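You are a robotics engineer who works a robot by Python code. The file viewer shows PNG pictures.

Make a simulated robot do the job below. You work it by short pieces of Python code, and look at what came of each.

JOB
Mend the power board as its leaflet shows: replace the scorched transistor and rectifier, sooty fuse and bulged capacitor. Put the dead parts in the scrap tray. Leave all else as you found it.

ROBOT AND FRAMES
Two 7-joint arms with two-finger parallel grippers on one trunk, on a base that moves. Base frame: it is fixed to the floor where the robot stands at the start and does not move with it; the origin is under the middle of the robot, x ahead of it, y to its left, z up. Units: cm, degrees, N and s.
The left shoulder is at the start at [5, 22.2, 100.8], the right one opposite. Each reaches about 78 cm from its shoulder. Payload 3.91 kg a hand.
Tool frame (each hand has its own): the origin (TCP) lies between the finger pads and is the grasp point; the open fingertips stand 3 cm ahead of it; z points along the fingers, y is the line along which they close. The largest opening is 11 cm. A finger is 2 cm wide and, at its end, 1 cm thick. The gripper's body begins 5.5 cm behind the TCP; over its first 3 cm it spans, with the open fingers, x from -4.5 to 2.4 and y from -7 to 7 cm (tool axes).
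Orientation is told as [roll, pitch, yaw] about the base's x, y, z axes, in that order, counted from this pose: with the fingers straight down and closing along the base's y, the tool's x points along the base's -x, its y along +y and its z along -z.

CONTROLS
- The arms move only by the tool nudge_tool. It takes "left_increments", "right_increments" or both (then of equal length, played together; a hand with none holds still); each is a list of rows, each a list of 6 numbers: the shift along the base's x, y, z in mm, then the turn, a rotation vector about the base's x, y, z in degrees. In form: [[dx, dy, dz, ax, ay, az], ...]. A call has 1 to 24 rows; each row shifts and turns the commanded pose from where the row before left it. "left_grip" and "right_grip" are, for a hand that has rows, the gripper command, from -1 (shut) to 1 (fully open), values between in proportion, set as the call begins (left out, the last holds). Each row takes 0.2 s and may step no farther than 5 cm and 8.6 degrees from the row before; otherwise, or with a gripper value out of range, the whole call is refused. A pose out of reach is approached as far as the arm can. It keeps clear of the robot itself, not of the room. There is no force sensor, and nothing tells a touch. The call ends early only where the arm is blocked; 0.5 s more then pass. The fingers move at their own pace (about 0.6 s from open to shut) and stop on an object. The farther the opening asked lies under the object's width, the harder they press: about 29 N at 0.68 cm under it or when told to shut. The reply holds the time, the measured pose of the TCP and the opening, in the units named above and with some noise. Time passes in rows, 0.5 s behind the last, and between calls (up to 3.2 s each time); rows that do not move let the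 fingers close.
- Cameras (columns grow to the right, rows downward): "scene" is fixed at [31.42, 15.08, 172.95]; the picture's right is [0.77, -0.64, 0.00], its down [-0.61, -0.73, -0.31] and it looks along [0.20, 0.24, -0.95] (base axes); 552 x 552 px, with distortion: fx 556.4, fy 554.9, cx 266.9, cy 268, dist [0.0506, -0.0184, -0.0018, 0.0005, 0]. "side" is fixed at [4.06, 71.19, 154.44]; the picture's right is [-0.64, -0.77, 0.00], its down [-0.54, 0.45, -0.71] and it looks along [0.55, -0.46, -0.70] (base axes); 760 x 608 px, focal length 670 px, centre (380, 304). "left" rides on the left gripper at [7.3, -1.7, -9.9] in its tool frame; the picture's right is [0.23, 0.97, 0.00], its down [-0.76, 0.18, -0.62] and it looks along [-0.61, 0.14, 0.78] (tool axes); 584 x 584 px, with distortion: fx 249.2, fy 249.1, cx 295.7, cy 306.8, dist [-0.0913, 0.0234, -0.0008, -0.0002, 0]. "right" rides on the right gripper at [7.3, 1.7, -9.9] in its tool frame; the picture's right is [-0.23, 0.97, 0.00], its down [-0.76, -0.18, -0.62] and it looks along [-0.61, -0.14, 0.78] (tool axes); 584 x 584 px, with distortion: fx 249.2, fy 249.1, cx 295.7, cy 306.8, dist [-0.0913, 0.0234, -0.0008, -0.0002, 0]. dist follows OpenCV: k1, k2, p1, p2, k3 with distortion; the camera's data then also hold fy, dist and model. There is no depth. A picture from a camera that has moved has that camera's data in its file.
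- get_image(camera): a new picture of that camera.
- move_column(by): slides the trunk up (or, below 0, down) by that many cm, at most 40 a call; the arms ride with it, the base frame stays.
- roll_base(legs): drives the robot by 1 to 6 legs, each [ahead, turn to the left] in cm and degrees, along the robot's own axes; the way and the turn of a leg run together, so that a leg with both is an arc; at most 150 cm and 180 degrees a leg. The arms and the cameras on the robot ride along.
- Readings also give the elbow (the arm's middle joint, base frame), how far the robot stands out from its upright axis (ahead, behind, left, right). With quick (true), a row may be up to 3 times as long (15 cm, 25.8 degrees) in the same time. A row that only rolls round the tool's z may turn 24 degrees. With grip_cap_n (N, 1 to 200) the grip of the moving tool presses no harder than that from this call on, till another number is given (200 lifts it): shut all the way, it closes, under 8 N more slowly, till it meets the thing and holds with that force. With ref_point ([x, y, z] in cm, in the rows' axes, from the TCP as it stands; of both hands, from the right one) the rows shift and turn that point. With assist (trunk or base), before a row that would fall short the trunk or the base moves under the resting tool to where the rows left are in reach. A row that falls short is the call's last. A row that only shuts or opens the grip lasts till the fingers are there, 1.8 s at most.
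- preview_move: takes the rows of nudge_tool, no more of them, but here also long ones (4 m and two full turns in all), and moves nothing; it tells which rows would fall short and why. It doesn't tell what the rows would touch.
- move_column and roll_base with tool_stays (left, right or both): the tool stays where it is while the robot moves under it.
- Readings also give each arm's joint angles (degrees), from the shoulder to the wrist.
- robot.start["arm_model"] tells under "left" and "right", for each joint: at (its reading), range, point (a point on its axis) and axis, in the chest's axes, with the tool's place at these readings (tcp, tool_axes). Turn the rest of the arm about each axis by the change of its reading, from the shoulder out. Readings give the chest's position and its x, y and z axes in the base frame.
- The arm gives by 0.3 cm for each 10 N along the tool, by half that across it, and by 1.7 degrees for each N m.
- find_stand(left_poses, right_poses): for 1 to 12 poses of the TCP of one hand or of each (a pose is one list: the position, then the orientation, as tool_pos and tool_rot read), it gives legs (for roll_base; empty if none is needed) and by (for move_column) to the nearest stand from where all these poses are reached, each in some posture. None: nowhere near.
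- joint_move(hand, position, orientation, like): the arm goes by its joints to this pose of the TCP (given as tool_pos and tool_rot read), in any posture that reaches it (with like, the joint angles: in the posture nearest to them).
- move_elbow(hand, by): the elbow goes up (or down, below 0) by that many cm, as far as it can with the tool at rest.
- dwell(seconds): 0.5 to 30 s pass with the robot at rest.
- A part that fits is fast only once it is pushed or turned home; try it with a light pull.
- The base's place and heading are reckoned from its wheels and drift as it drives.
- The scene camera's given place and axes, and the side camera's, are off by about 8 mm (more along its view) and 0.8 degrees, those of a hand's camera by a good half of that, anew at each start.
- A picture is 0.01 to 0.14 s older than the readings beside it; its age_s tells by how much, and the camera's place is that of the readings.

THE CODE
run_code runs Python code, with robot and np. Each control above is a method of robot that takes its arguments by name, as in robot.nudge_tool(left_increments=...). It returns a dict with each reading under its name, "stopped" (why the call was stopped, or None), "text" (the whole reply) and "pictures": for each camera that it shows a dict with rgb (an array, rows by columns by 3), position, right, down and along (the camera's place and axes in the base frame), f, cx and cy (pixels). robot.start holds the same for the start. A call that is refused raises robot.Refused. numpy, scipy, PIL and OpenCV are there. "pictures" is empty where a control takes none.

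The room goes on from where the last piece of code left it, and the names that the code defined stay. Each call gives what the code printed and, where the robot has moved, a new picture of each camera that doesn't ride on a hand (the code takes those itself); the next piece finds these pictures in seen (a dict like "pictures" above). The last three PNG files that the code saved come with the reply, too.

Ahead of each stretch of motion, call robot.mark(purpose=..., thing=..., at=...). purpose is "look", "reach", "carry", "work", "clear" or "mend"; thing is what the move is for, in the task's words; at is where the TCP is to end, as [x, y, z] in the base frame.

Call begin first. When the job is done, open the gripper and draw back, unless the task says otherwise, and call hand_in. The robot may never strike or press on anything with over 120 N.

Request:
begin()

```text
The code runs in /workdir/runs/start0.
t: 0.0
left_tool_pos: [36.49, 38.01, 106.58]
left_tool_rot: [0.0, 0.0, 0.0]
left_gripper_width: 10.99
left_joint angles: [-8.9, 125.7, 28.2, 93.7, 127.2, -101.9, 19.6]
left_elbow: [9.42, 46.0, 118.7]
right_tool_pos: [27.59, 4.65, 104.45]
right_tool_rot: [0.0, 0.0, 0.0]
right_gripper_width: 11.0
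right_joint angles: [107.2, 0.2, -60.9, 97.1, -67.2, 115.2, -73.4]
right_elbow: [33.05, -20.43, 110.77]
trunk travel left (down, up): [-25.0, 23.2]
robot x, y, heading: [-0.22, -0.32, 0.1]
stands out: [40.9, 29.3, 52.9, 29.3]
chest position: [0.01, -0.01, 100.88]
chest axes: [[1.0, 0.0, 0.0], [0.0, 1.0, 0.0], [0.0, 0.0, 1.0]]
at 0 s; pictures: scene, side
```

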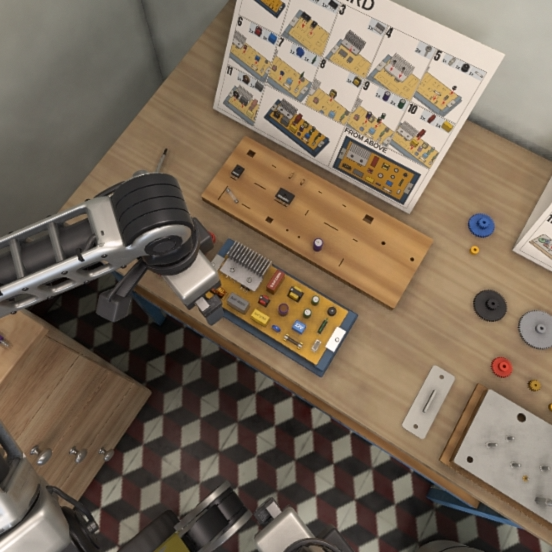

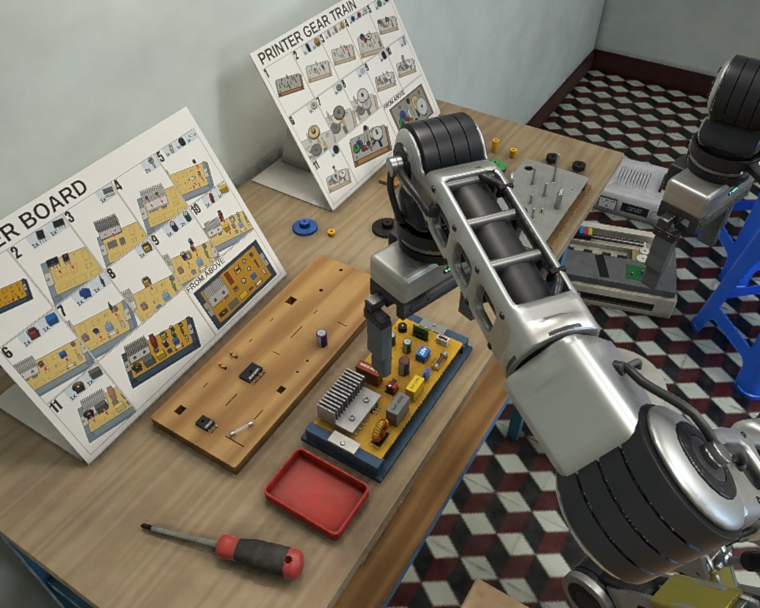

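```python
import numpy as np, cv2
from PIL import Image
print(robot.start.keys())
for k,v in robot.start.items():
    if k not in ('pictures','text'): print(k, v)
for c,p in robot.start['pictures'].items():
    print(c, {k:(v if k!='rgb' else v.shape) for k,v in p.items()})
L=robot.get_image(camera='left'); R=robot.get_image(camera='right')
print(L.keys()); print(L['text'])
pl=L['pictures']['left']; pr=R['pictures']['right']
print({k:(v if k!='rgb' else v.shape) for k,v in pl.items()})
def save(rgb,name,crop=None,s=1):
    im=Image.fromarray(np.asarray(rgb).astype(np.uint8))
    if crop: im=im.crop(crop)
    if s!=1: im=im.resize((int(im.width*s),int(im.height*s)),Image.LANCZOS)
    im.save(name)
save(pl['rgb'],'l.png',s=2); save(pr['rgb'],'r.png',s=1.5)
```

```text
dict_keys(['stopped', 'text', 't', 'left_tool_pos', 'left_tool_rot', 'left_gripper_width', 'left_joint angles', 'left_elbow', 'right_tool_pos', 'right_tool_rot', 'right_gripper_width', 'right_joint angles', 'right_elbow', 'trunk travel left (down, up)', 'robot x, y, heading', 'stands out', 'chest position', 'chest axes', 'pictures', 'arm_model'])
stopped None
t 0.0
left_tool_pos [36.49, 38.01, 106.58]
left_tool_rot [0.0, 0.0, 0.0]
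left_gripper_width 10.99
left_joint angles [-8.9, 125.7, 28.2, 93.7, 127.2, -101.9, 19.6]
left_elbow [9.42, 46.0, 118.7]
right_tool_pos [27.59, 4.65, 104.45]
right_tool_rot [0.0, 0.0, 0.0]
right_gripper_width 11.0
right_joint angles [107.2, 0.2, -60.9, 97.1, -67.2, 115.2, -73.4]
right_elbow [33.05, -20.43, 110.77]
trunk travel left (down, up) [-25.0, 23.2]
robot x, y, heading [-0.22, -0.32, 0.1]
stands out [40.9, 29.3, 52.9, 29.3]
chest position [0.01, -0.01, 100.88]
chest axes [[1.0, 0.0, 0.0], [0.0, 1.0, 0.0], [0.0, 0.0, 1.0]]
arm_model {'left': {'at': [-8.86, 125.71, 28.21, 93.68, 127.15, -101.86, 19.63], 'range': [[-66.0, 170.0], [-23.0, 147.0], [-147.0, 147.0], [2.0, 144.0], [-164.0, 164.0], [-115.0, 115.0], [-172.0, 172.0]], 'point': [[5.0, 15.78, 0.0], [5.0, 22.22, 0.0], [5.8, 29.47, 5.15], [9.53, 45.84, 17.65], [18.33, 44.4, 20.73], [36.39, 37.99, 24.76], [36.39, 37.99, 19.26]], 'axis': [[0.0, -1.0, 0.0], [0.9881, 0.0, -0.154], [-0.0899, -0.812, -0.5767], [0.3568, 0.5144, -0.7798], [-0.9221, 0.3275, -0.2059], [-0.3346, -0.9424, -0.0003], [-0.0004, -0.0001, 1.0]], 'slides': [False, False, False, False, False, False, False], 'tcp': [36.4, 37.99, 5.76], 'tool_axes': [[-1.0, -0.0014, -0.0004], [-0.0014, 1.0, 0.0001], [0.0004, 0.0001, -1.0]]}, 'right': {'at': [107.18, 0.15, -60.89, 97.12, -67.18, 115.16, -73.35], 'range': [[-66.0, 170.0], [-23.0, 147.0], [-147.0, 147.0], [2.0, 144.0], [-164.0, 164.0], [-115.0, 115.0], [-172.0, 172.0]], 'point': [[5.0, -15.78, 0.0], [5.0, -22.22, 0.0], [13.53, -22.25, 2.64], [33.15, -20.56, 9.72], [32.62, -12.35, 14.34], [27.55, 4.63, 22.67], [27.55, 4.63, 17.17]], 'axis': [[0.0, -1.0, 0.0], [0.2954, 0.0, -0.9554], [0.9554, -0.0026, 0.2954], [-0.2593, -0.4866, 0.8343], [-0.2589, 0.8672, 0.4253], [-0.9582, -0.2862, 0.0002], [-0.0002, 0.0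, -1.0]], 'slides': [False, False, False, False, False, False, False], 'tcp': [27.55, 4.63, 3.67], 'tool_axes': [[-1.0, 0.0003, 0.0002], [0.0003, 1.0, 0.0], [-0.0002, 0.0, -1.0]]}}
scene {'position': array([ 31.42,  15.08, 172.95]), 'right': array([ 0.767 , -0.6416,  0.    ]), 'down': array([-0.6092, -0.7282, -0.314 ]), 'along': array([ 0.2014,  0.2408, -0.9494]), 'f': 556.4, 'cx': 266.9, 'cy': 268.0, 'fy': 554.9, 'dist': array([ 0.0506, -0.0184, -0.0018,  0.0005,  0.    ]), 'model': 'radial', 'age_s': 0.092, 'rgb': (552, 552, 3)}
right {'position': array([ 20.23,   6.25, 114.28]), 'right': array([0.2275, 0.9738, 0.0011]), 'down': array([ 0.7626, -0.1788,  0.6217]), 'along': array([ 0.6056, -0.1407, -0.7833]), 'f': 249.2, 'cx': 295.7, 'cy': 306.8, 'fy': 249.1, 'dist': array([-0.0913,  0.0234, -0.0008, -0.0002,  0.    ]), 'model': 'radial', 'age_s': 0.024, 'rgb': (584, 584, 3)}
left {'position': array([ 29.12,  36.25, 116.25]), 'right': array([-2.284e-01,  9.735e-01, -2.000e-04]), 'down': array([0.7607, 0.1786, 0.624 ]), 'along': array([ 0.6075,  0.1424, -0.7814]), 'f': 249.2, 'cx': 295.7, 'cy': 306.8, 'fy': 249.1, 'dist': array([-0.0913,  0.0234, -0.0008, -0.0002,  0.    ]), 'model': 'radial', 'age_s': 0.03, 'rgb': (584, 584, 3)}
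side {'position': array([  4.06,  71.19, 154.44]), 'right': array([-0.6411, -0.7674,  0.    ]), 'down': array([-0.5387,  0.45  , -0.7122]), 'along': array([ 0.5466, -0.4566, -0.7019]), 'f': 669.8, 'cx': 380.0, 'cy': 304.0, 'age_s': 0.079, 'rgb': (608, 760, 3)}
dict_keys(['stopped', 'text', 'taken', 'pictures'])
taken
{'position': array([ 29.12,  36.25, 116.25]), 'right': array([-2.284e-01,  9.735e-01, -2.000e-04]), 'down': array([0.7607, 0.1786, 0.624 ]), 'along': array([ 0.6075,  0.1424, -0.7814]), 'f': 249.2, 'cx': 295.7, 'cy': 306.8, 'fy': 249.1, 'dist': array([-0.0913,  0.0234, -0.0008, -0.0002,  0.    ]), 'model': 'radial', 'age_s': 0.03, 'rgb': (584, 584, 3)}
at 0 s; pictures: l.png, r.png
```

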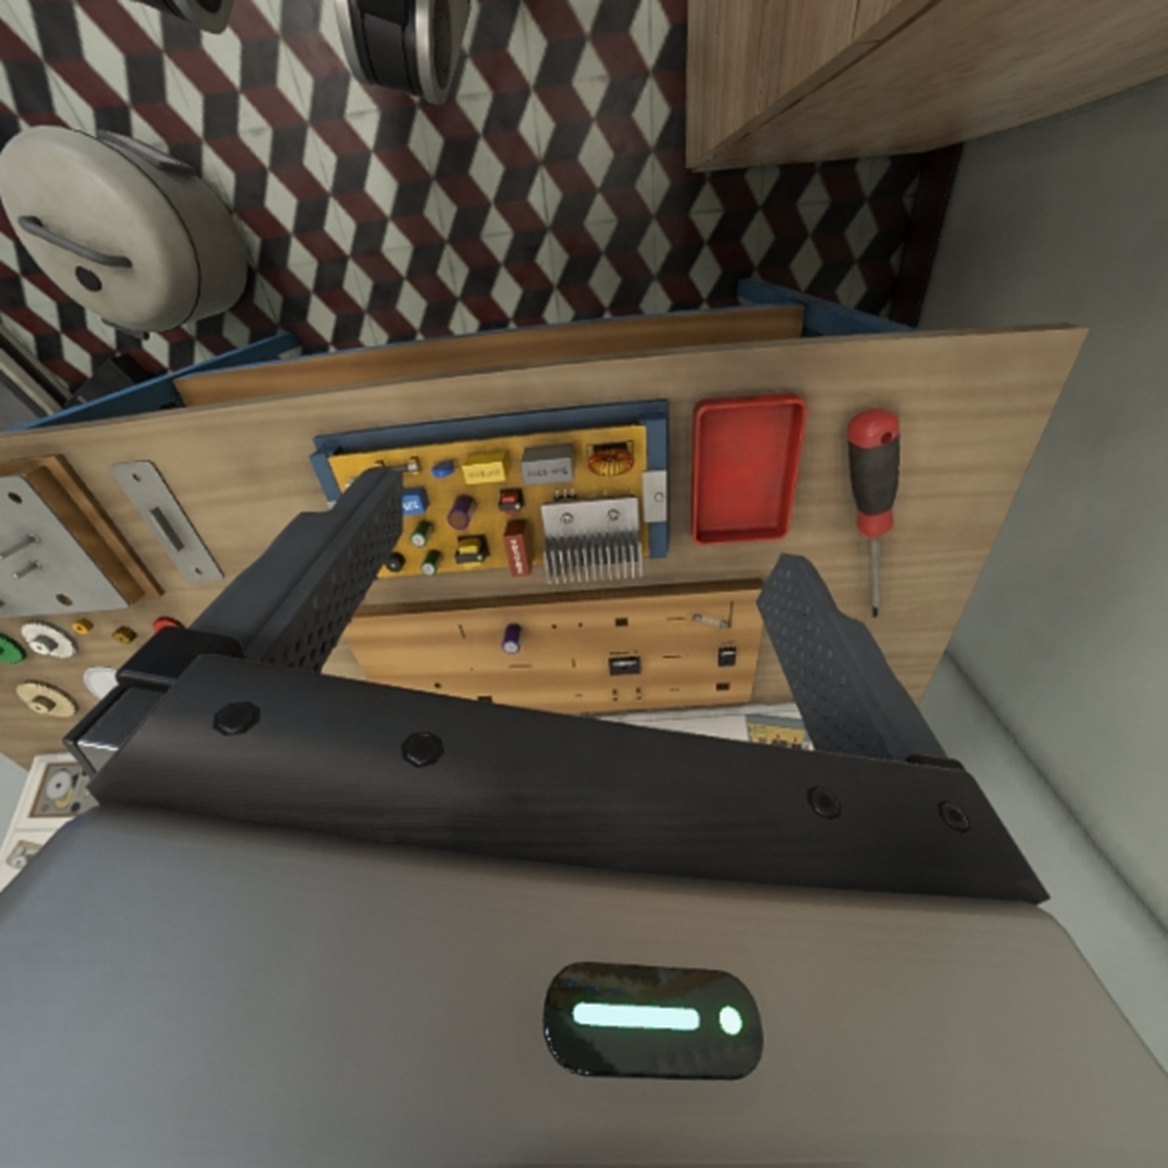

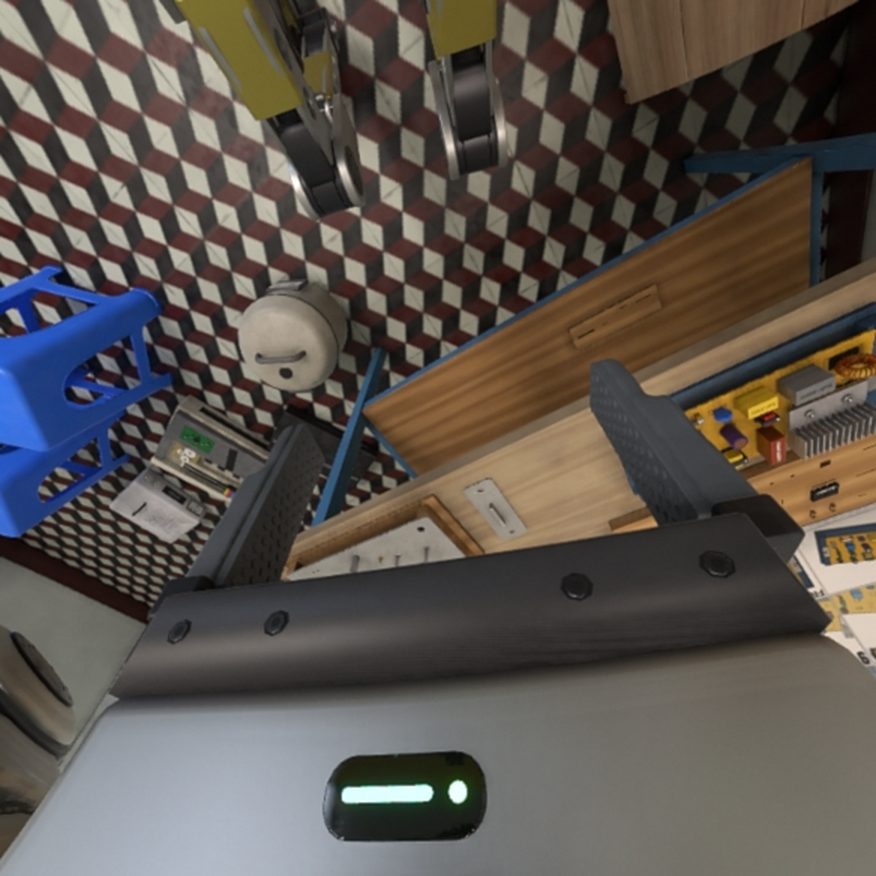

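```python
def grab(cam,n=6):
    acc=None
    for i in range(n):
        p=robot.get_image(camera=cam)['pictures'][cam]
        a=p['rgb'].astype(np.float32)
        acc=a if acc is None else acc+a
    p=dict(p); p['rgb']=acc/n
    return p
sc0=grab('scene'); sd0=grab('side'); l0=grab('left'); r0=grab('right')
save(sc0['rgb'],'a.png',crop=(200,0,520,230),s=4.5)
save(sd0['rgb'],'b.png',crop=(0,100,300,480),s=4)
save(sc0['rgb'],'c.png',crop=(190,120,450,390),s=5)
```

```text
at 0 s; pictures: a.png, b.png, c.png
```

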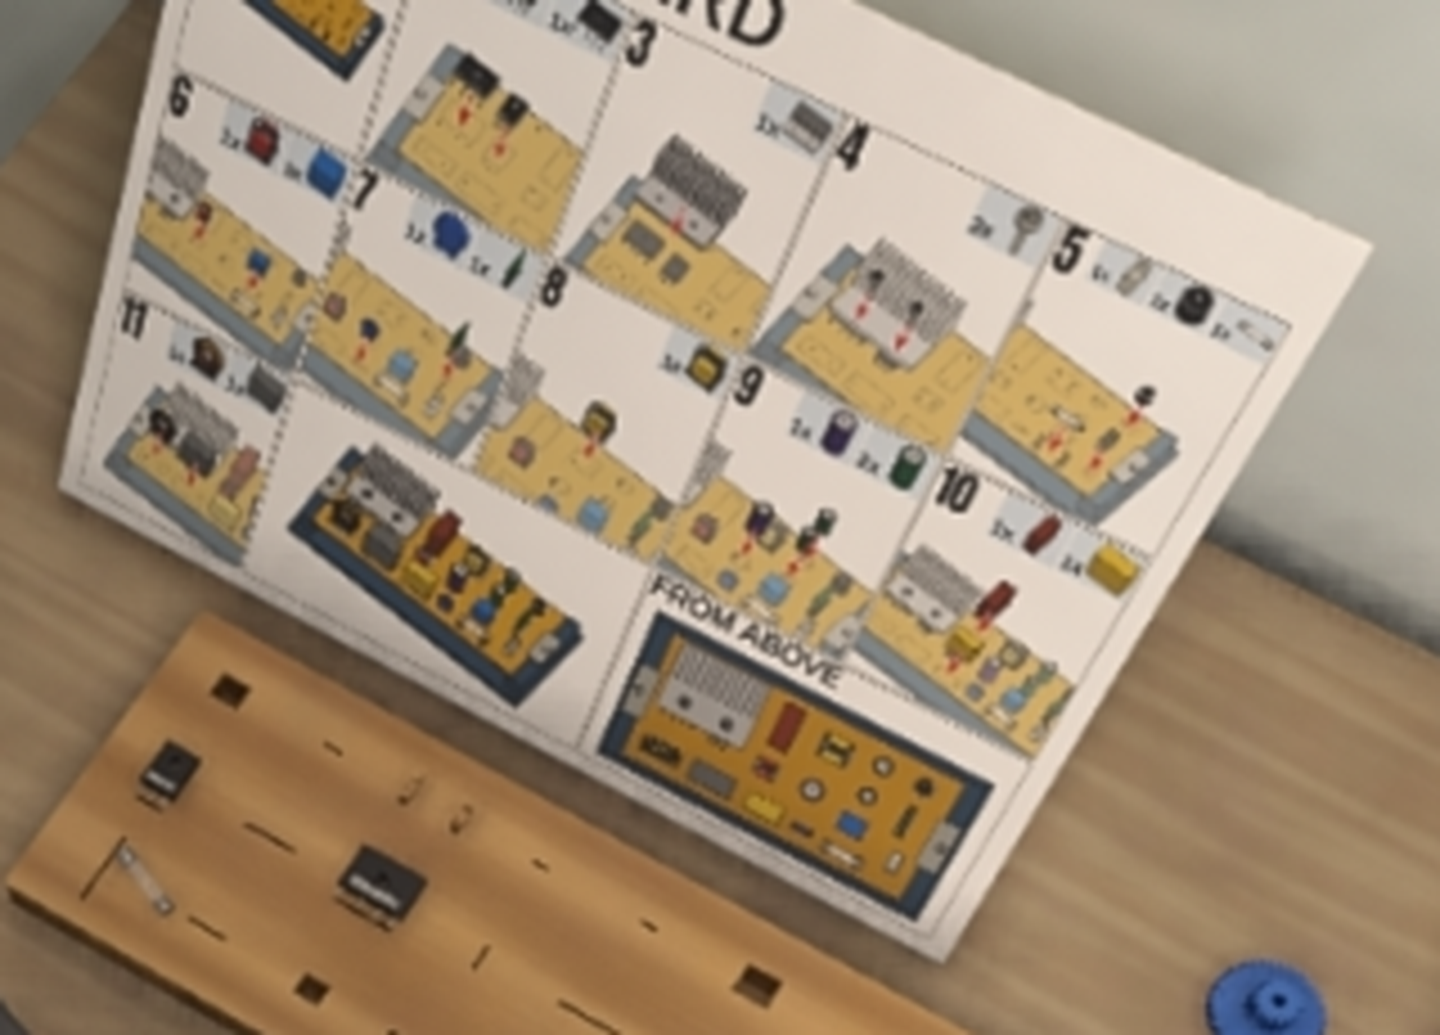

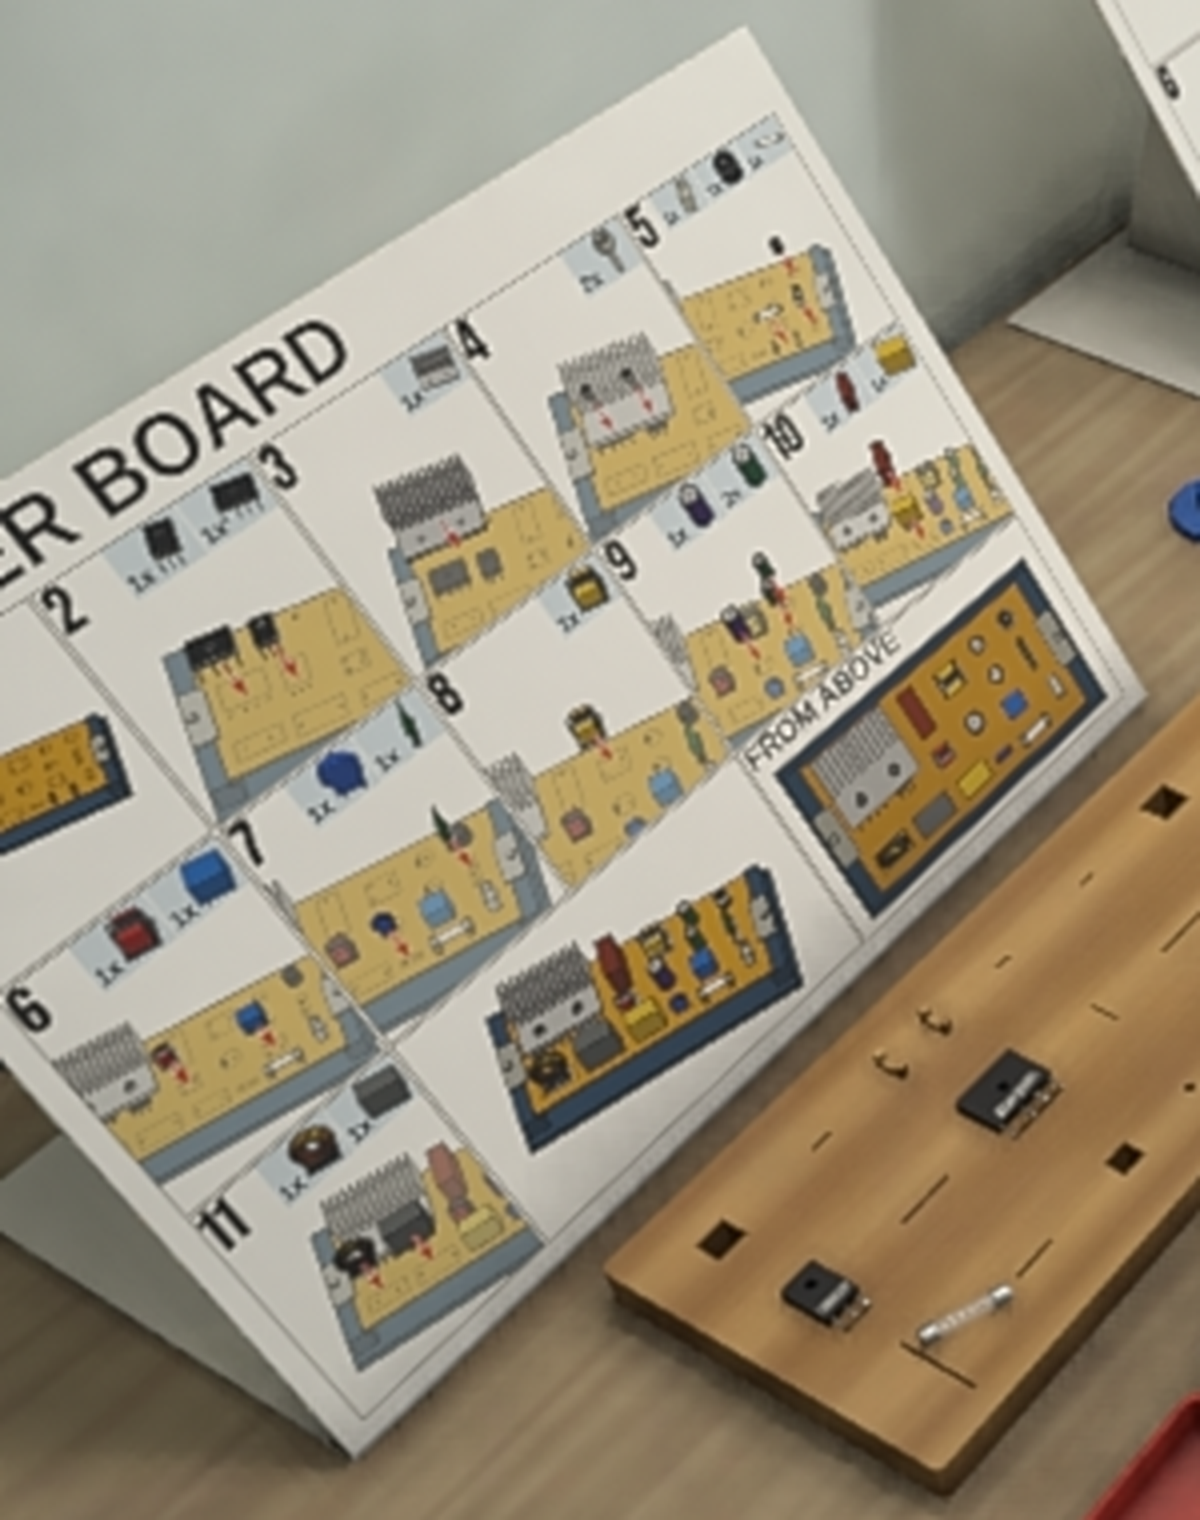

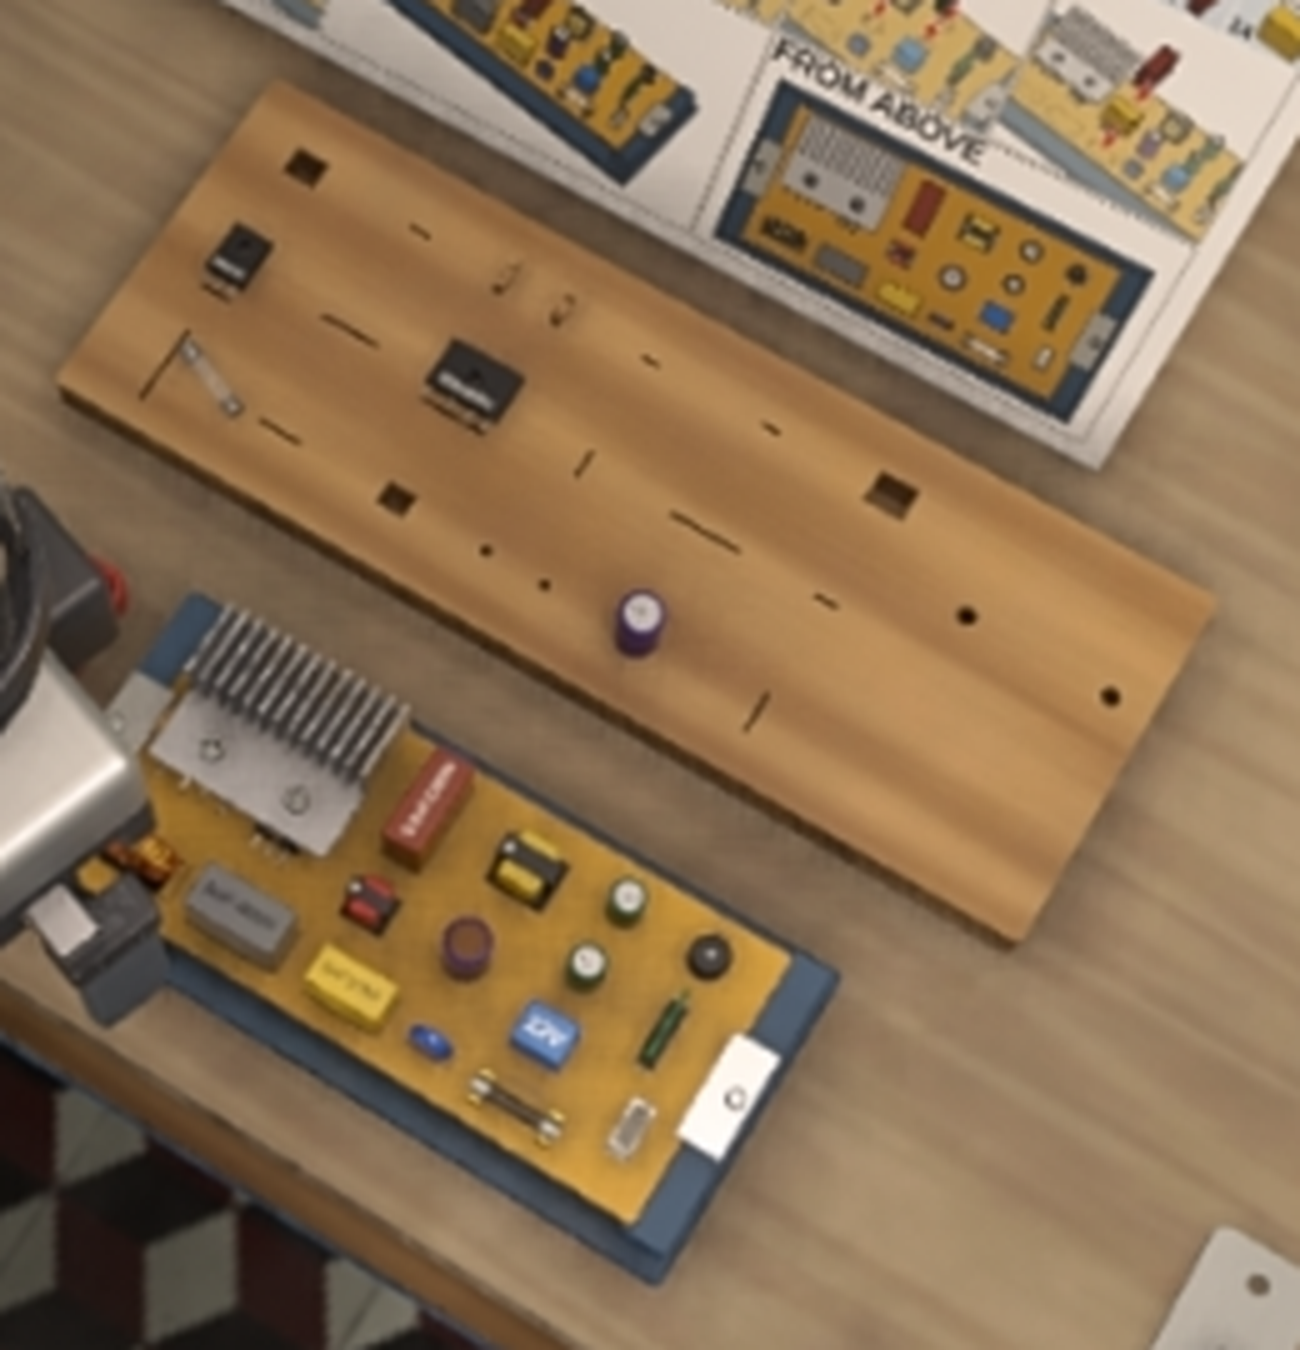

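```python
save(sd0['rgb'],'a.png',crop=(280,300,490,500),s=6)
save(l0['rgb'],'b.png',crop=(150,185,465,365),s=5)
save(sd0['rgb'],'c.png',crop=(120,310,390,600),s=4.5)
```

```text
at 0 s; pictures: a.png, b.png, c.png
```

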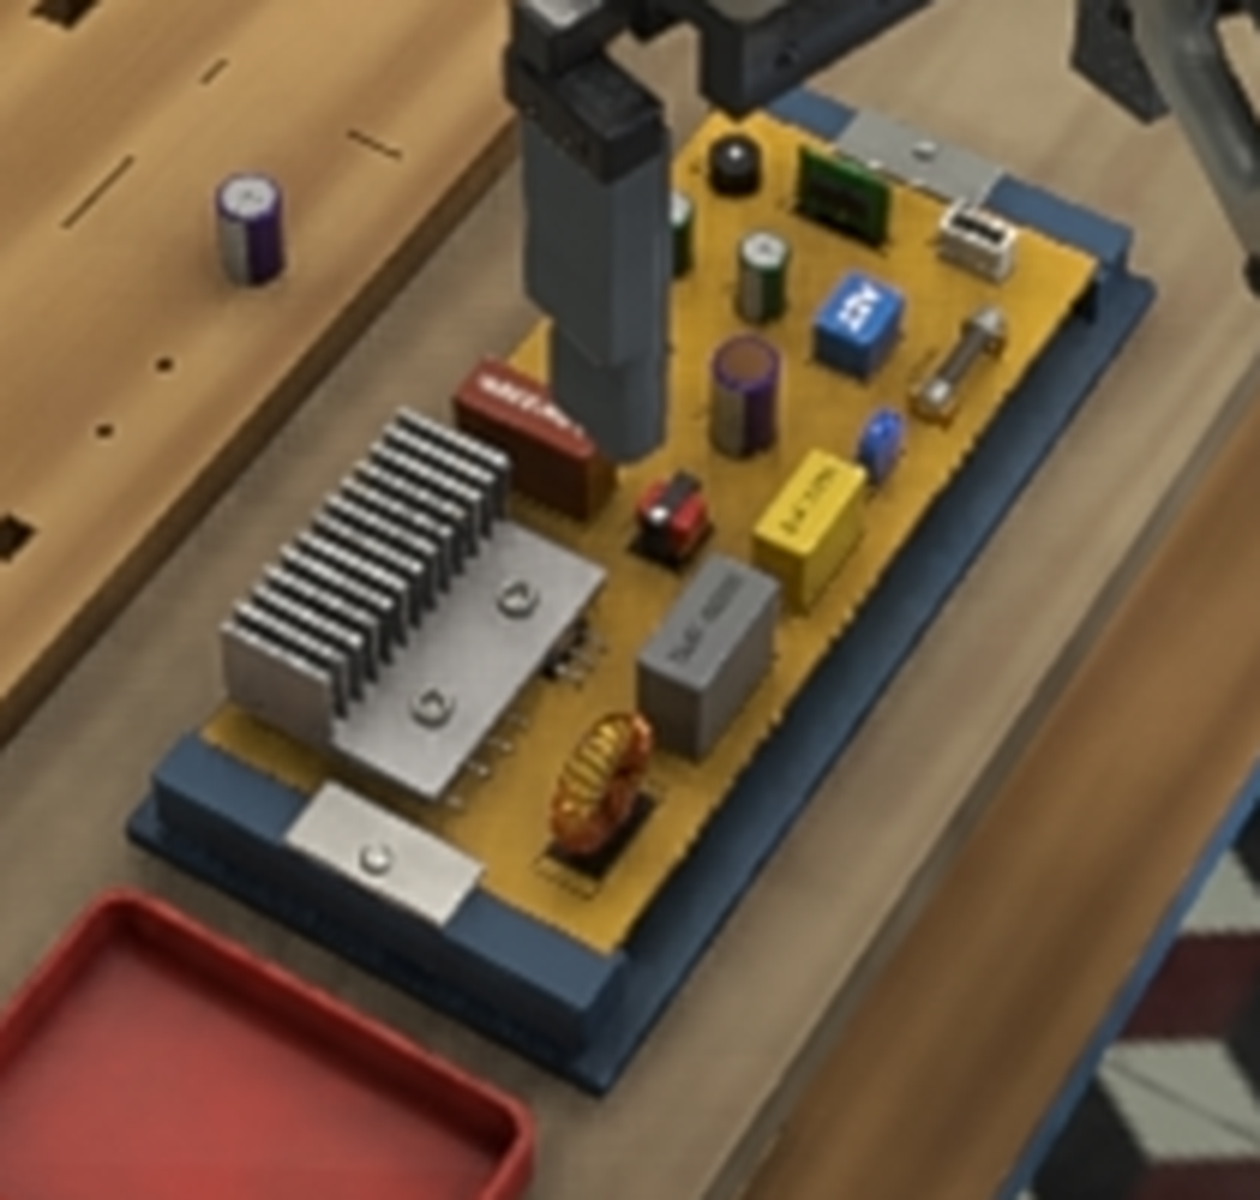

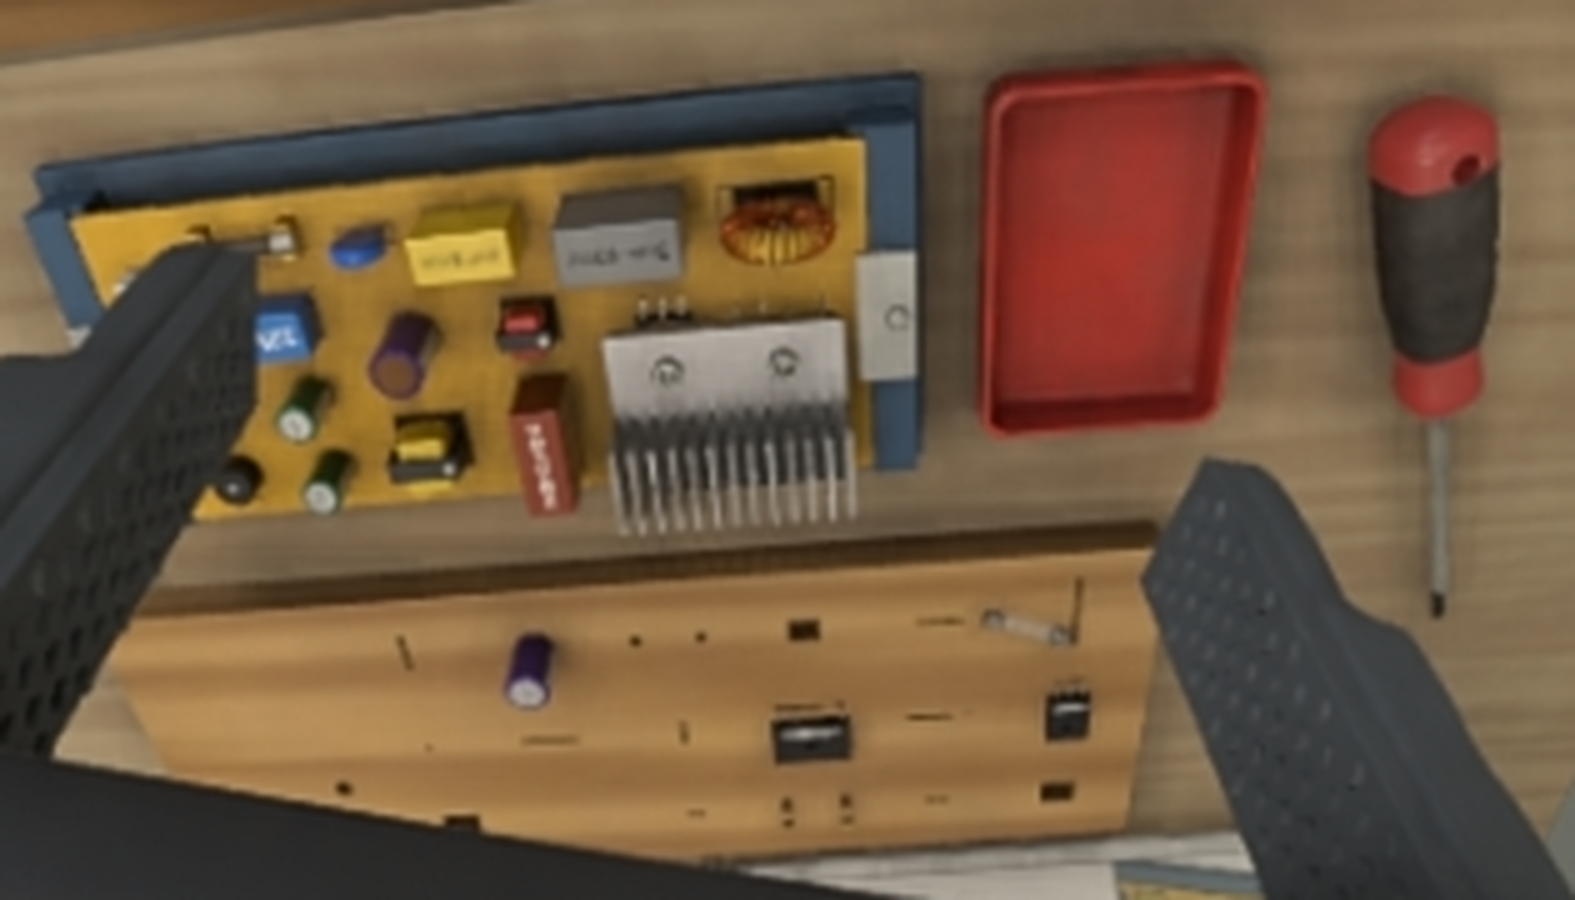

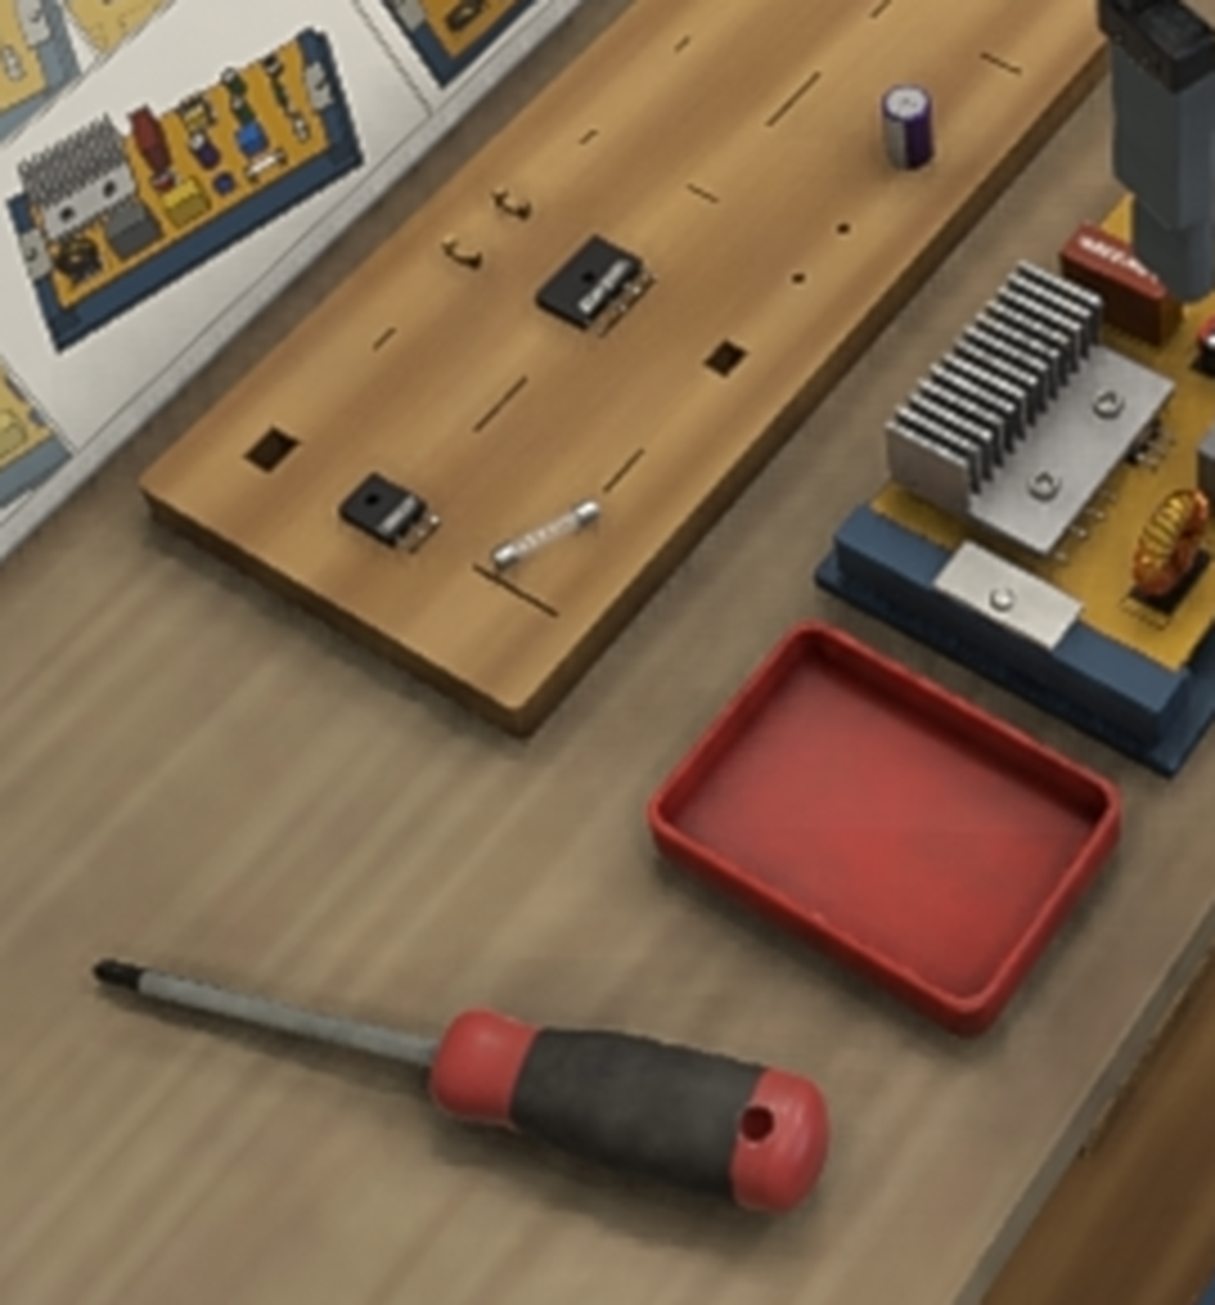

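```python
from scipy.spatial.transform import Rotation as Rot
from scipy.optimize import least_squares
def camR(p):
    M=np.stack([p['right'],p['down'],p['along']],1).astype(float)
    u,s,vt=np.linalg.svd(M); return u@vt
def mk(p):
    return dict(C=np.array(p['position'],float),R=camR(p),fx=p['f'],fy=p.get('fy',p['f']),cx=p['cx'],cy=p['cy'],d=np.array(p.get('dist',np.zeros(5)),float),rgb=p['rgb'])
def proj(c,X):
    X=np.atleast_2d(np.asarray(X,float)); q=(X-c['C'])@c['R']
    x=q[:,0]/q[:,2]; y=q[:,1]/q[:,2]; r2=x*x+y*y; k1,k2,p1,p2,k3=c['d']
    g=1+k1*r2+k2*r2**2+k3*r2**3
    xd=x*g+2*p1*x*y+p2*(r2+2*x*x); yd=y*g+p1*(r2+2*y*y)+2*p2*x*y
    return np.stack([c['fx']*xd+c['cx'],c['fy']*yd+c['cy']],1)
def ray(c,uv):
    K=np.array([[c['fx'],0,c['cx']],[0,c['fy'],c['cy']],[0,0,1]])
    n=cv2.undistortPointsIter(np.array(uv,float).reshape(-1,1,2),K,c['d'],None,None,(3,100,1e-10)).reshape(-1,2)
    d=np.c_[n,np.ones(len(n))]@c['R'].T
    return d/np.linalg.norm(d,axis=1,keepdims=True)
def onz(c,uv,z):
    d=ray(c,uv); t=(z-c['C'][2])/d[:,2]; return (c['C']+d*t[:,None]).squeeze()
def tri(obs):
    A=np.zeros((3,3)); b=np.zeros(3)
    for c,uv in obs:
        d=ray(c,uv)[0]; P=np.eye(3)-np.outer(d,d); A+=P; b+=P@c['C']
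    X=np.linalg.solve(A,b)
    X=least_squares(lambda X:np.concatenate([proj(c,X)[0]-np.array(uv) for c,uv in obs]),X).x
    return X,[np.round(proj(c,X)[0]-uv,1) for c,uv in obs]
def px(o,s): return lambda X,Y:(o[0]+X/s-0.5,o[1]+Y/s-0.5)
S=px((190,120),5); Da=px((280,300),6); Dc=px((120,310),4.5); Lb=px((150,185),5)
cS,cD,cL,cRr=mk(sc0),mk(sd0),mk(l0),mk(r0)
P0={'screwA':dict(S=S(211,750),D=Da(432,706),L=Lb(784,361)),
'screwB':dict(S=S(296,800),D=Da(517,599),L=Lb(667,372)),
'holeA':dict(S=S(486,550),D=Da(104,431),L=Lb(701,637)),
'holeB':dict(S=S(545,585),D=Da(165,365),L=Lb(635,641)),
'capN':dict(S=S(641,611),D=Da(249,196),L=Lb(526,692)),
'capO':dict(S=S(467,942),D=Da(746,360),L=Lb(396,376)),
'sq1':dict(S=S(397,498),D=Dc(725,358),L=Lb(803,630)),
'sq2':dict(S=S(306,167),D=Dc(272,448),L=Lb(1056,792)),
'clampL':dict(D=Da(375,858),L=Lb(897,317)),
'clampR':dict(S=S(735,1098),D=Da(924,151)),
'green1':dict(S=S(587,962),D=Da(763,248),L=Lb(296,425)),
'hsFL':dict(S=S(150,750),D=Da(433,797),L=Lb(843,320)),
'hsFR':dict(S=S(324,855),D=Da(606,574),L=Lb(604,340)),
'pcbFR':dict(S=S(634,1224),D=Da(1096,260),L=Lb(74,217)),
'pcbFL':dict(D=Da(609,949),L=Lb(863,139)),
'fuseN1':dict(S=S(190,349),D=Dc(503,556),L=Lb(1062,634)),
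'fuseN2':dict(S=S(233,406),D=Dc(590,511),L=Lb(991,619)),
'tip':dict(D=Dc(93,970),L=Lb(1438,617)),
'trN':dict(S=S(243,245),D=Dc(373,499)),
'reN':dict(S=S(479,374),D=Dc(590,275)),
'rackFL':dict(S=S(58,381),D=Dc(521,708),L=Lb(1162,545)),
}
cams={'S':cS,'D':cD,'L':cL}
for k,o in P0.items():
    X,r=tri([(cams[c],uv) for c,uv in o.items()]); print(k,X.round(2),r)
```

```text
screwA [45.39 41.4  83.77] [array([-1.4,  0.4]), array([0.1, 1.3]), array([-1.6,  2. ])]
screwB [46.51 38.18 83.68] [array([-1.1,  0.4]), array([-0. ,  1.2]), array([-1.5,  1.7])]
holeA [57.9  41.56 81.54] [array([-1. ,  0.7]), array([-0.6,  0.9]), array([-1.7,  1.4])]
holeB [58.69 39.25 81.45] [array([-0.9,  0.5]), array([-0.6,  0.9]), array([-1.7,  1.3])]
capN [59.87 35.73 83.9 ] [array([-0.7,  0.6]), array([-0.6,  1.2]), array([-1.6,  1.5])]
capO [47.62 30.6  84.94] [array([-0.8, -0.3]), array([-0.1,  1.6]), array([-1.8,  1.3])]
sq1 [56.71 45.08 81.6 ] [array([-1.2,  0.8]), array([-0.6,  0.8]), array([-1.7,  1.5])]
sq2 [62.51 57.29 81.74] [array([-1.3,  1.4]), array([-1. ,  0.2]), array([-1.7,  1.3])]
clampL [43.3  44.44 83.46] [array([0.9, 0.9]), array([-0.1,  1.5])]
clampR [51.45 21.25 82.73] [array([ 0.1, -0.3]), array([0.2, 0.1])]
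green1 [50.34 27.65 84.29] [array([-0.6, -0.2]), array([-0.1,  1.7]), array([-1.7,  1.4])]
hsFL [43.76 42.74 83.59] [array([-1.6,  0.8]), array([-0.4,  0.8]), array([-1.5,  1.6])]
hsFR [46.   36.16 83.43] [array([-1.4,  0.6]), array([-0.6,  1. ]), array([-1.8,  1.4])]
pcbFR [46.24 20.42 82.06] [array([-0.6, -0.5]), array([0.1, 2.5]), array([-2.1,  1.8])]
pcbFL [38.61 42.04 83.36] [array([0.8, 0.6]), array([0.1, 1. ])]
fuseN1 [54.46 54.11 82.11] [array([-1.5,  1.4]), array([-0.7,  0.7]), array([-1.8,  2. ])]
fuseN2 [54.27 51.36 82.09] [array([-1.4,  1.4]), array([-0.9,  0.4]), array([-1.5,  1.4])]
tip [50.91 68.58 80.98] [array([0.2, 0.4]), array([-0.1,  0.7])]
trN [58.69 55.95 82.24] [array([-0.4,  1.4]), array([-0.9, -0.5])]
reN [61.98 46.56 82.1 ] [array([-0.4,  1.4]), array([-1. , -0.5])]
rackFL [50.08 56.22 81.79] [array([-1.4,  1.8]), array([-0.7,  0.3]), array([-1.2,  1.7])]
at 0 s; pictures: none, as the robot has not moved
```

```python
def pert(c,v):
    c=dict(c); c['C']=c['C']+v[:3]; c['R']=Rot.from_rotvec(np.radians(v[3:])).as_matrix()@c['R']; return c
names=list(P0)
X0=np.array([tri([(cams[c],uv) for c,uv in P0[k].items()])[0] for k in names])
sig={'S':(0.5,0.46),'D':(0.5,0.46),'L':(0.3,0.28)}
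def res(x):
    cs={c:pert(cams[c],x[6*i:6*i+6]) for i,c in enumerate('SDL')}
    X=x[18:].reshape(-1,3); r=[]
    for i,c in enumerate('SDL'): r+=list(x[6*i:6*i+3]/sig[c][0])+list(x[6*i+3:6*i+6]/sig[c][1])
    for j,k in enumerate(names):
        for c,uv in P0[k].items(): r+=list((proj(cs[c],X[j])[0]-uv)/0.3)
    # level constraints
    z=lambda k:X[names.index(k),2]
    for a,b in [('holeA','holeB'),('holeA','sq1'),('holeA','sq2'),('holeA','rackFL'),('pcbFR','pcbFL'),('clampL','clampR'),('screwA','screwB')]: r.append((z(a)-z(b))/0.1)
    return np.array(r)
s=least_squares(res,np.r_[np.zeros(18),X0.ravel()],loss='soft_l1')
print(s.x[:18].reshape(3,6).round(2), s.cost)
W={k:s.x[18:].reshape(-1,3)[j] for j,k in enumerate(names)}
cS1,cD1,cL1=[pert(cams[c],s.x[6*i:6*i+6]) for i,c in enumerate('SDL')]
cs={'S':cS1,'D':cD1,'L':cL1}
for k in names: print(k,W[k].round(2),[np.round(proj(cs[c],W[k])[0]-uv,1) for c,uv in P0[k].items()])
d=W['pcbFL']-W['pcbFR']; print(np.degrees(np.arctan2(d[1],d[0]))-90, np.linalg.norm(d))
d=W['screwA']-W['screwB']; print(np.degrees(np.arctan2(d[1],d[0]))-90, np.linalg.norm(d))
d=W['sq1']-W['holeB']; print(np.degrees(np.arctan2(d[1],d[0]))-90, np.linalg.norm(d))
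```

```text
[[ 0.14  0.17 -0.67 -0.11  0.14  0.32]
 [-0.33  0.35  0.23  0.11  0.   -0.28]
 [ 0.05 -0.19  0.07 -0.19 -0.03 -0.04]] 16.790030861441572
screwA [45.37 41.31 83.35] [array([ 0. , -0.2]), array([0.3, 0.3]), array([-0.1,  0.3])]
screwB [46.46 38.08 83.35] [array([ 0.2, -0. ]), array([ 0.1, -0. ]), array([0.2, 0. ])]
holeA [57.73 41.49 81.4 ] [array([ 0.1, -0. ]), array([ 0., -0.]), array([ 0.1, -0.1])]
holeB [58.47 39.19 81.39] [array([ 0. , -0.1]), array([ 0.1, -0.1]), array([ 0.1, -0.1])]
capN [59.58 35.67 83.96] [array([0.1, 0.1]), array([0.1, 0. ]), array([0.2, 0.2])]
capO [47.47 30.49 84.83] [array([ 0.1, -0.3]), array([ 0.1, -0.1]), array([ 0.1, -0.4])]
sq1 [56.58 45.02 81.4 ] [array([ 0. , -0.1]), array([0., 0.]), array([0., 0.])]
sq2 [62.41 57.3  81.47] [array([ 0.1, -0.2]), array([0.1, 0.2]), array([-0.1, -0. ])]
clampL [43.61 44.31 82.53] [array([0.1, 0.1]), array([-0. ,  0.2])]
clampR [51.16 21.29 82.53] [array([-0.1,  0.2]), array([-0.1, -0.1])]
green1 [50.12 27.57 84.32] [array([ 0.1, -0.2]), array([ 0.1, -0.1]), array([ 0.1, -0.1])]
hsFL [43.77 42.66 83.09] [array([-0.1,  0.2]), array([-0.3, -0.1]), array([-0.1, -0.1])]
hsFR [45.96 36.06 83.09] [array([-0.1,  0.2]), array([-0.6, -0.2]), array([-0. , -0.2])]
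pcbFR [46.01 20.37 82.16] [array([-0.2, -0.1]), array([0. , 0.2]), array([-0.4,  0.2])]
pcbFL [38.89 41.87 82.24] [array([-0.1,  0.1]), array([-0.1, -0. ])]
fuseN1 [54.44 54.11 81.76] [array([-0.1, -0. ]), array([0.1, 0.2]), array([-0.3,  0.5])]
fuseN2 [54.22 51.34 81.76] [array([-0. ,  0.1]), array([-0.1, -0.1]), array([ 0. , -0.2])]
tip [51.25 68.8  80.25] [array([-0. , -0.1]), array([ 0. , -0.1])]
trN [58.45 56.02 82.01] [array([ 0. , -0.1]), array([0., 0.])]
reN [61.67 46.61 81.94] [array([-0.1,  0.4]), array([-0.2, -0.1])]
rackFL [50.09 56.25 81.34] [array([-0. ,  0.2]), array([-0., -0.]), array([0.2, 0.2])]
18.325309996793678 22.646421640480366
18.65122564878901 3.4070062984860434
17.979277276113635 6.1371671859868
at 0 s; pictures: none, as the robot has not moved
```

```python
TH=18.3
def Rz(a): return Rot.from_euler('z',a,degrees=True).as_matrix()
RB=Rz(TH); OB=np.array([45.37,41.31,0.0])
def b2w(p): return np.asarray(p,float)@RB.T+OB
def w2b(p): return (np.asarray(p,float)-OB)@RB
from PIL import ImageDraw
def ortho(c,z,xr,yr,s=40,grid=1.0,name=None,gain=1.0):
    # picture: up = +x of the board, left = +y of the board
    xs=xr[1]-(np.arange(int((xr[1]-xr[0])*s))+.5)/s; ys=yr[1]-(np.arange(int((yr[1]-yr[0])*s))+.5)/s
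    Xg,Yg=np.meshgrid(xs,ys,indexing='ij')
    P=b2w(np.stack([Xg.ravel(),Yg.ravel(),np.full(Xg.size,z)],1))
    uv=proj(c,P).reshape(*Xg.shape,2).astype(np.float32)
    im=cv2.remap(np.asarray(c['rgb'],np.float32),uv[...,0],uv[...,1],cv2.INTER_CUBIC)
    im=Image.fromarray(np.clip(im*gain,0,255).astype(np.uint8)); d=ImageDraw.Draw(im)
    if grid:
        for x in np.arange(np.ceil(xr[0]/grid)*grid,xr[1],grid):
            d.text((2,(xr[1]-x)*s-5),'%g'%round(x,2),fill=(0,255,255))
            for y in np.arange(np.ceil(yr[0]/grid)*grid,yr[1],grid):
                u,v=(yr[1]-y)*s,(xr[1]-x)*s; d.ellipse([u-1.2,v-1.2,u+1.2,v+1.2],fill=(0,255,255))
        for y in np.arange(np.ceil(yr[0]/grid)*grid,yr[1],grid): d.text(((yr[1]-y)*s-5,2),'%g'%round(y,2),fill=(0,255,255))
    if name: im.save(name)
    return im
for k in names: print(k,w2b(W[k]).round(2))
ortho(cL1,81.5,(-14,24),(-24,34),s=26,grid=2,name='a.png')
ortho(cD1,81.5,(-14,24),(-24,34),s=26,grid=2,name='b.png')
ortho(cS1,82.2,(-14,24),(-28,14),s=32,grid=2,name='c.png')
```

```text
screwA [ 0.   -0.   83.35]
screwB [ 2.000e-02 -3.410e+00  8.335e+01]
holeA [11.79 -3.71 81.4 ]
holeB [11.77 -6.13 81.39]
capN [11.72 -9.81 83.96]
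capO [ -1.4  -10.94  84.83]
sq1 [1.181e+01 1.000e-02 8.140e+01]
sq2 [21.2   9.82 81.47]
clampL [-0.73  3.4  82.53]
clampR [ -0.79 -20.83  82.53]
green1 [  0.2  -14.53  84.32]
hsFL [-1.09  1.78 83.09]
hsFR [-1.09 -5.17 83.09]
pcbFR [ -5.97 -20.08  82.16]
pcbFL [-5.98  2.56 82.24]
fuseN1 [12.63  9.31 81.76]
fuseN2 [11.55  6.75 81.76]
tip [14.22 24.25 80.25]
trN [17.04  9.86 82.01]
reN [ 1.714e+01 -8.000e-02  8.194e+01]
rackFL [ 9.17 12.7  81.34]
at 0 s; pictures: a.png, b.png, c.png
```

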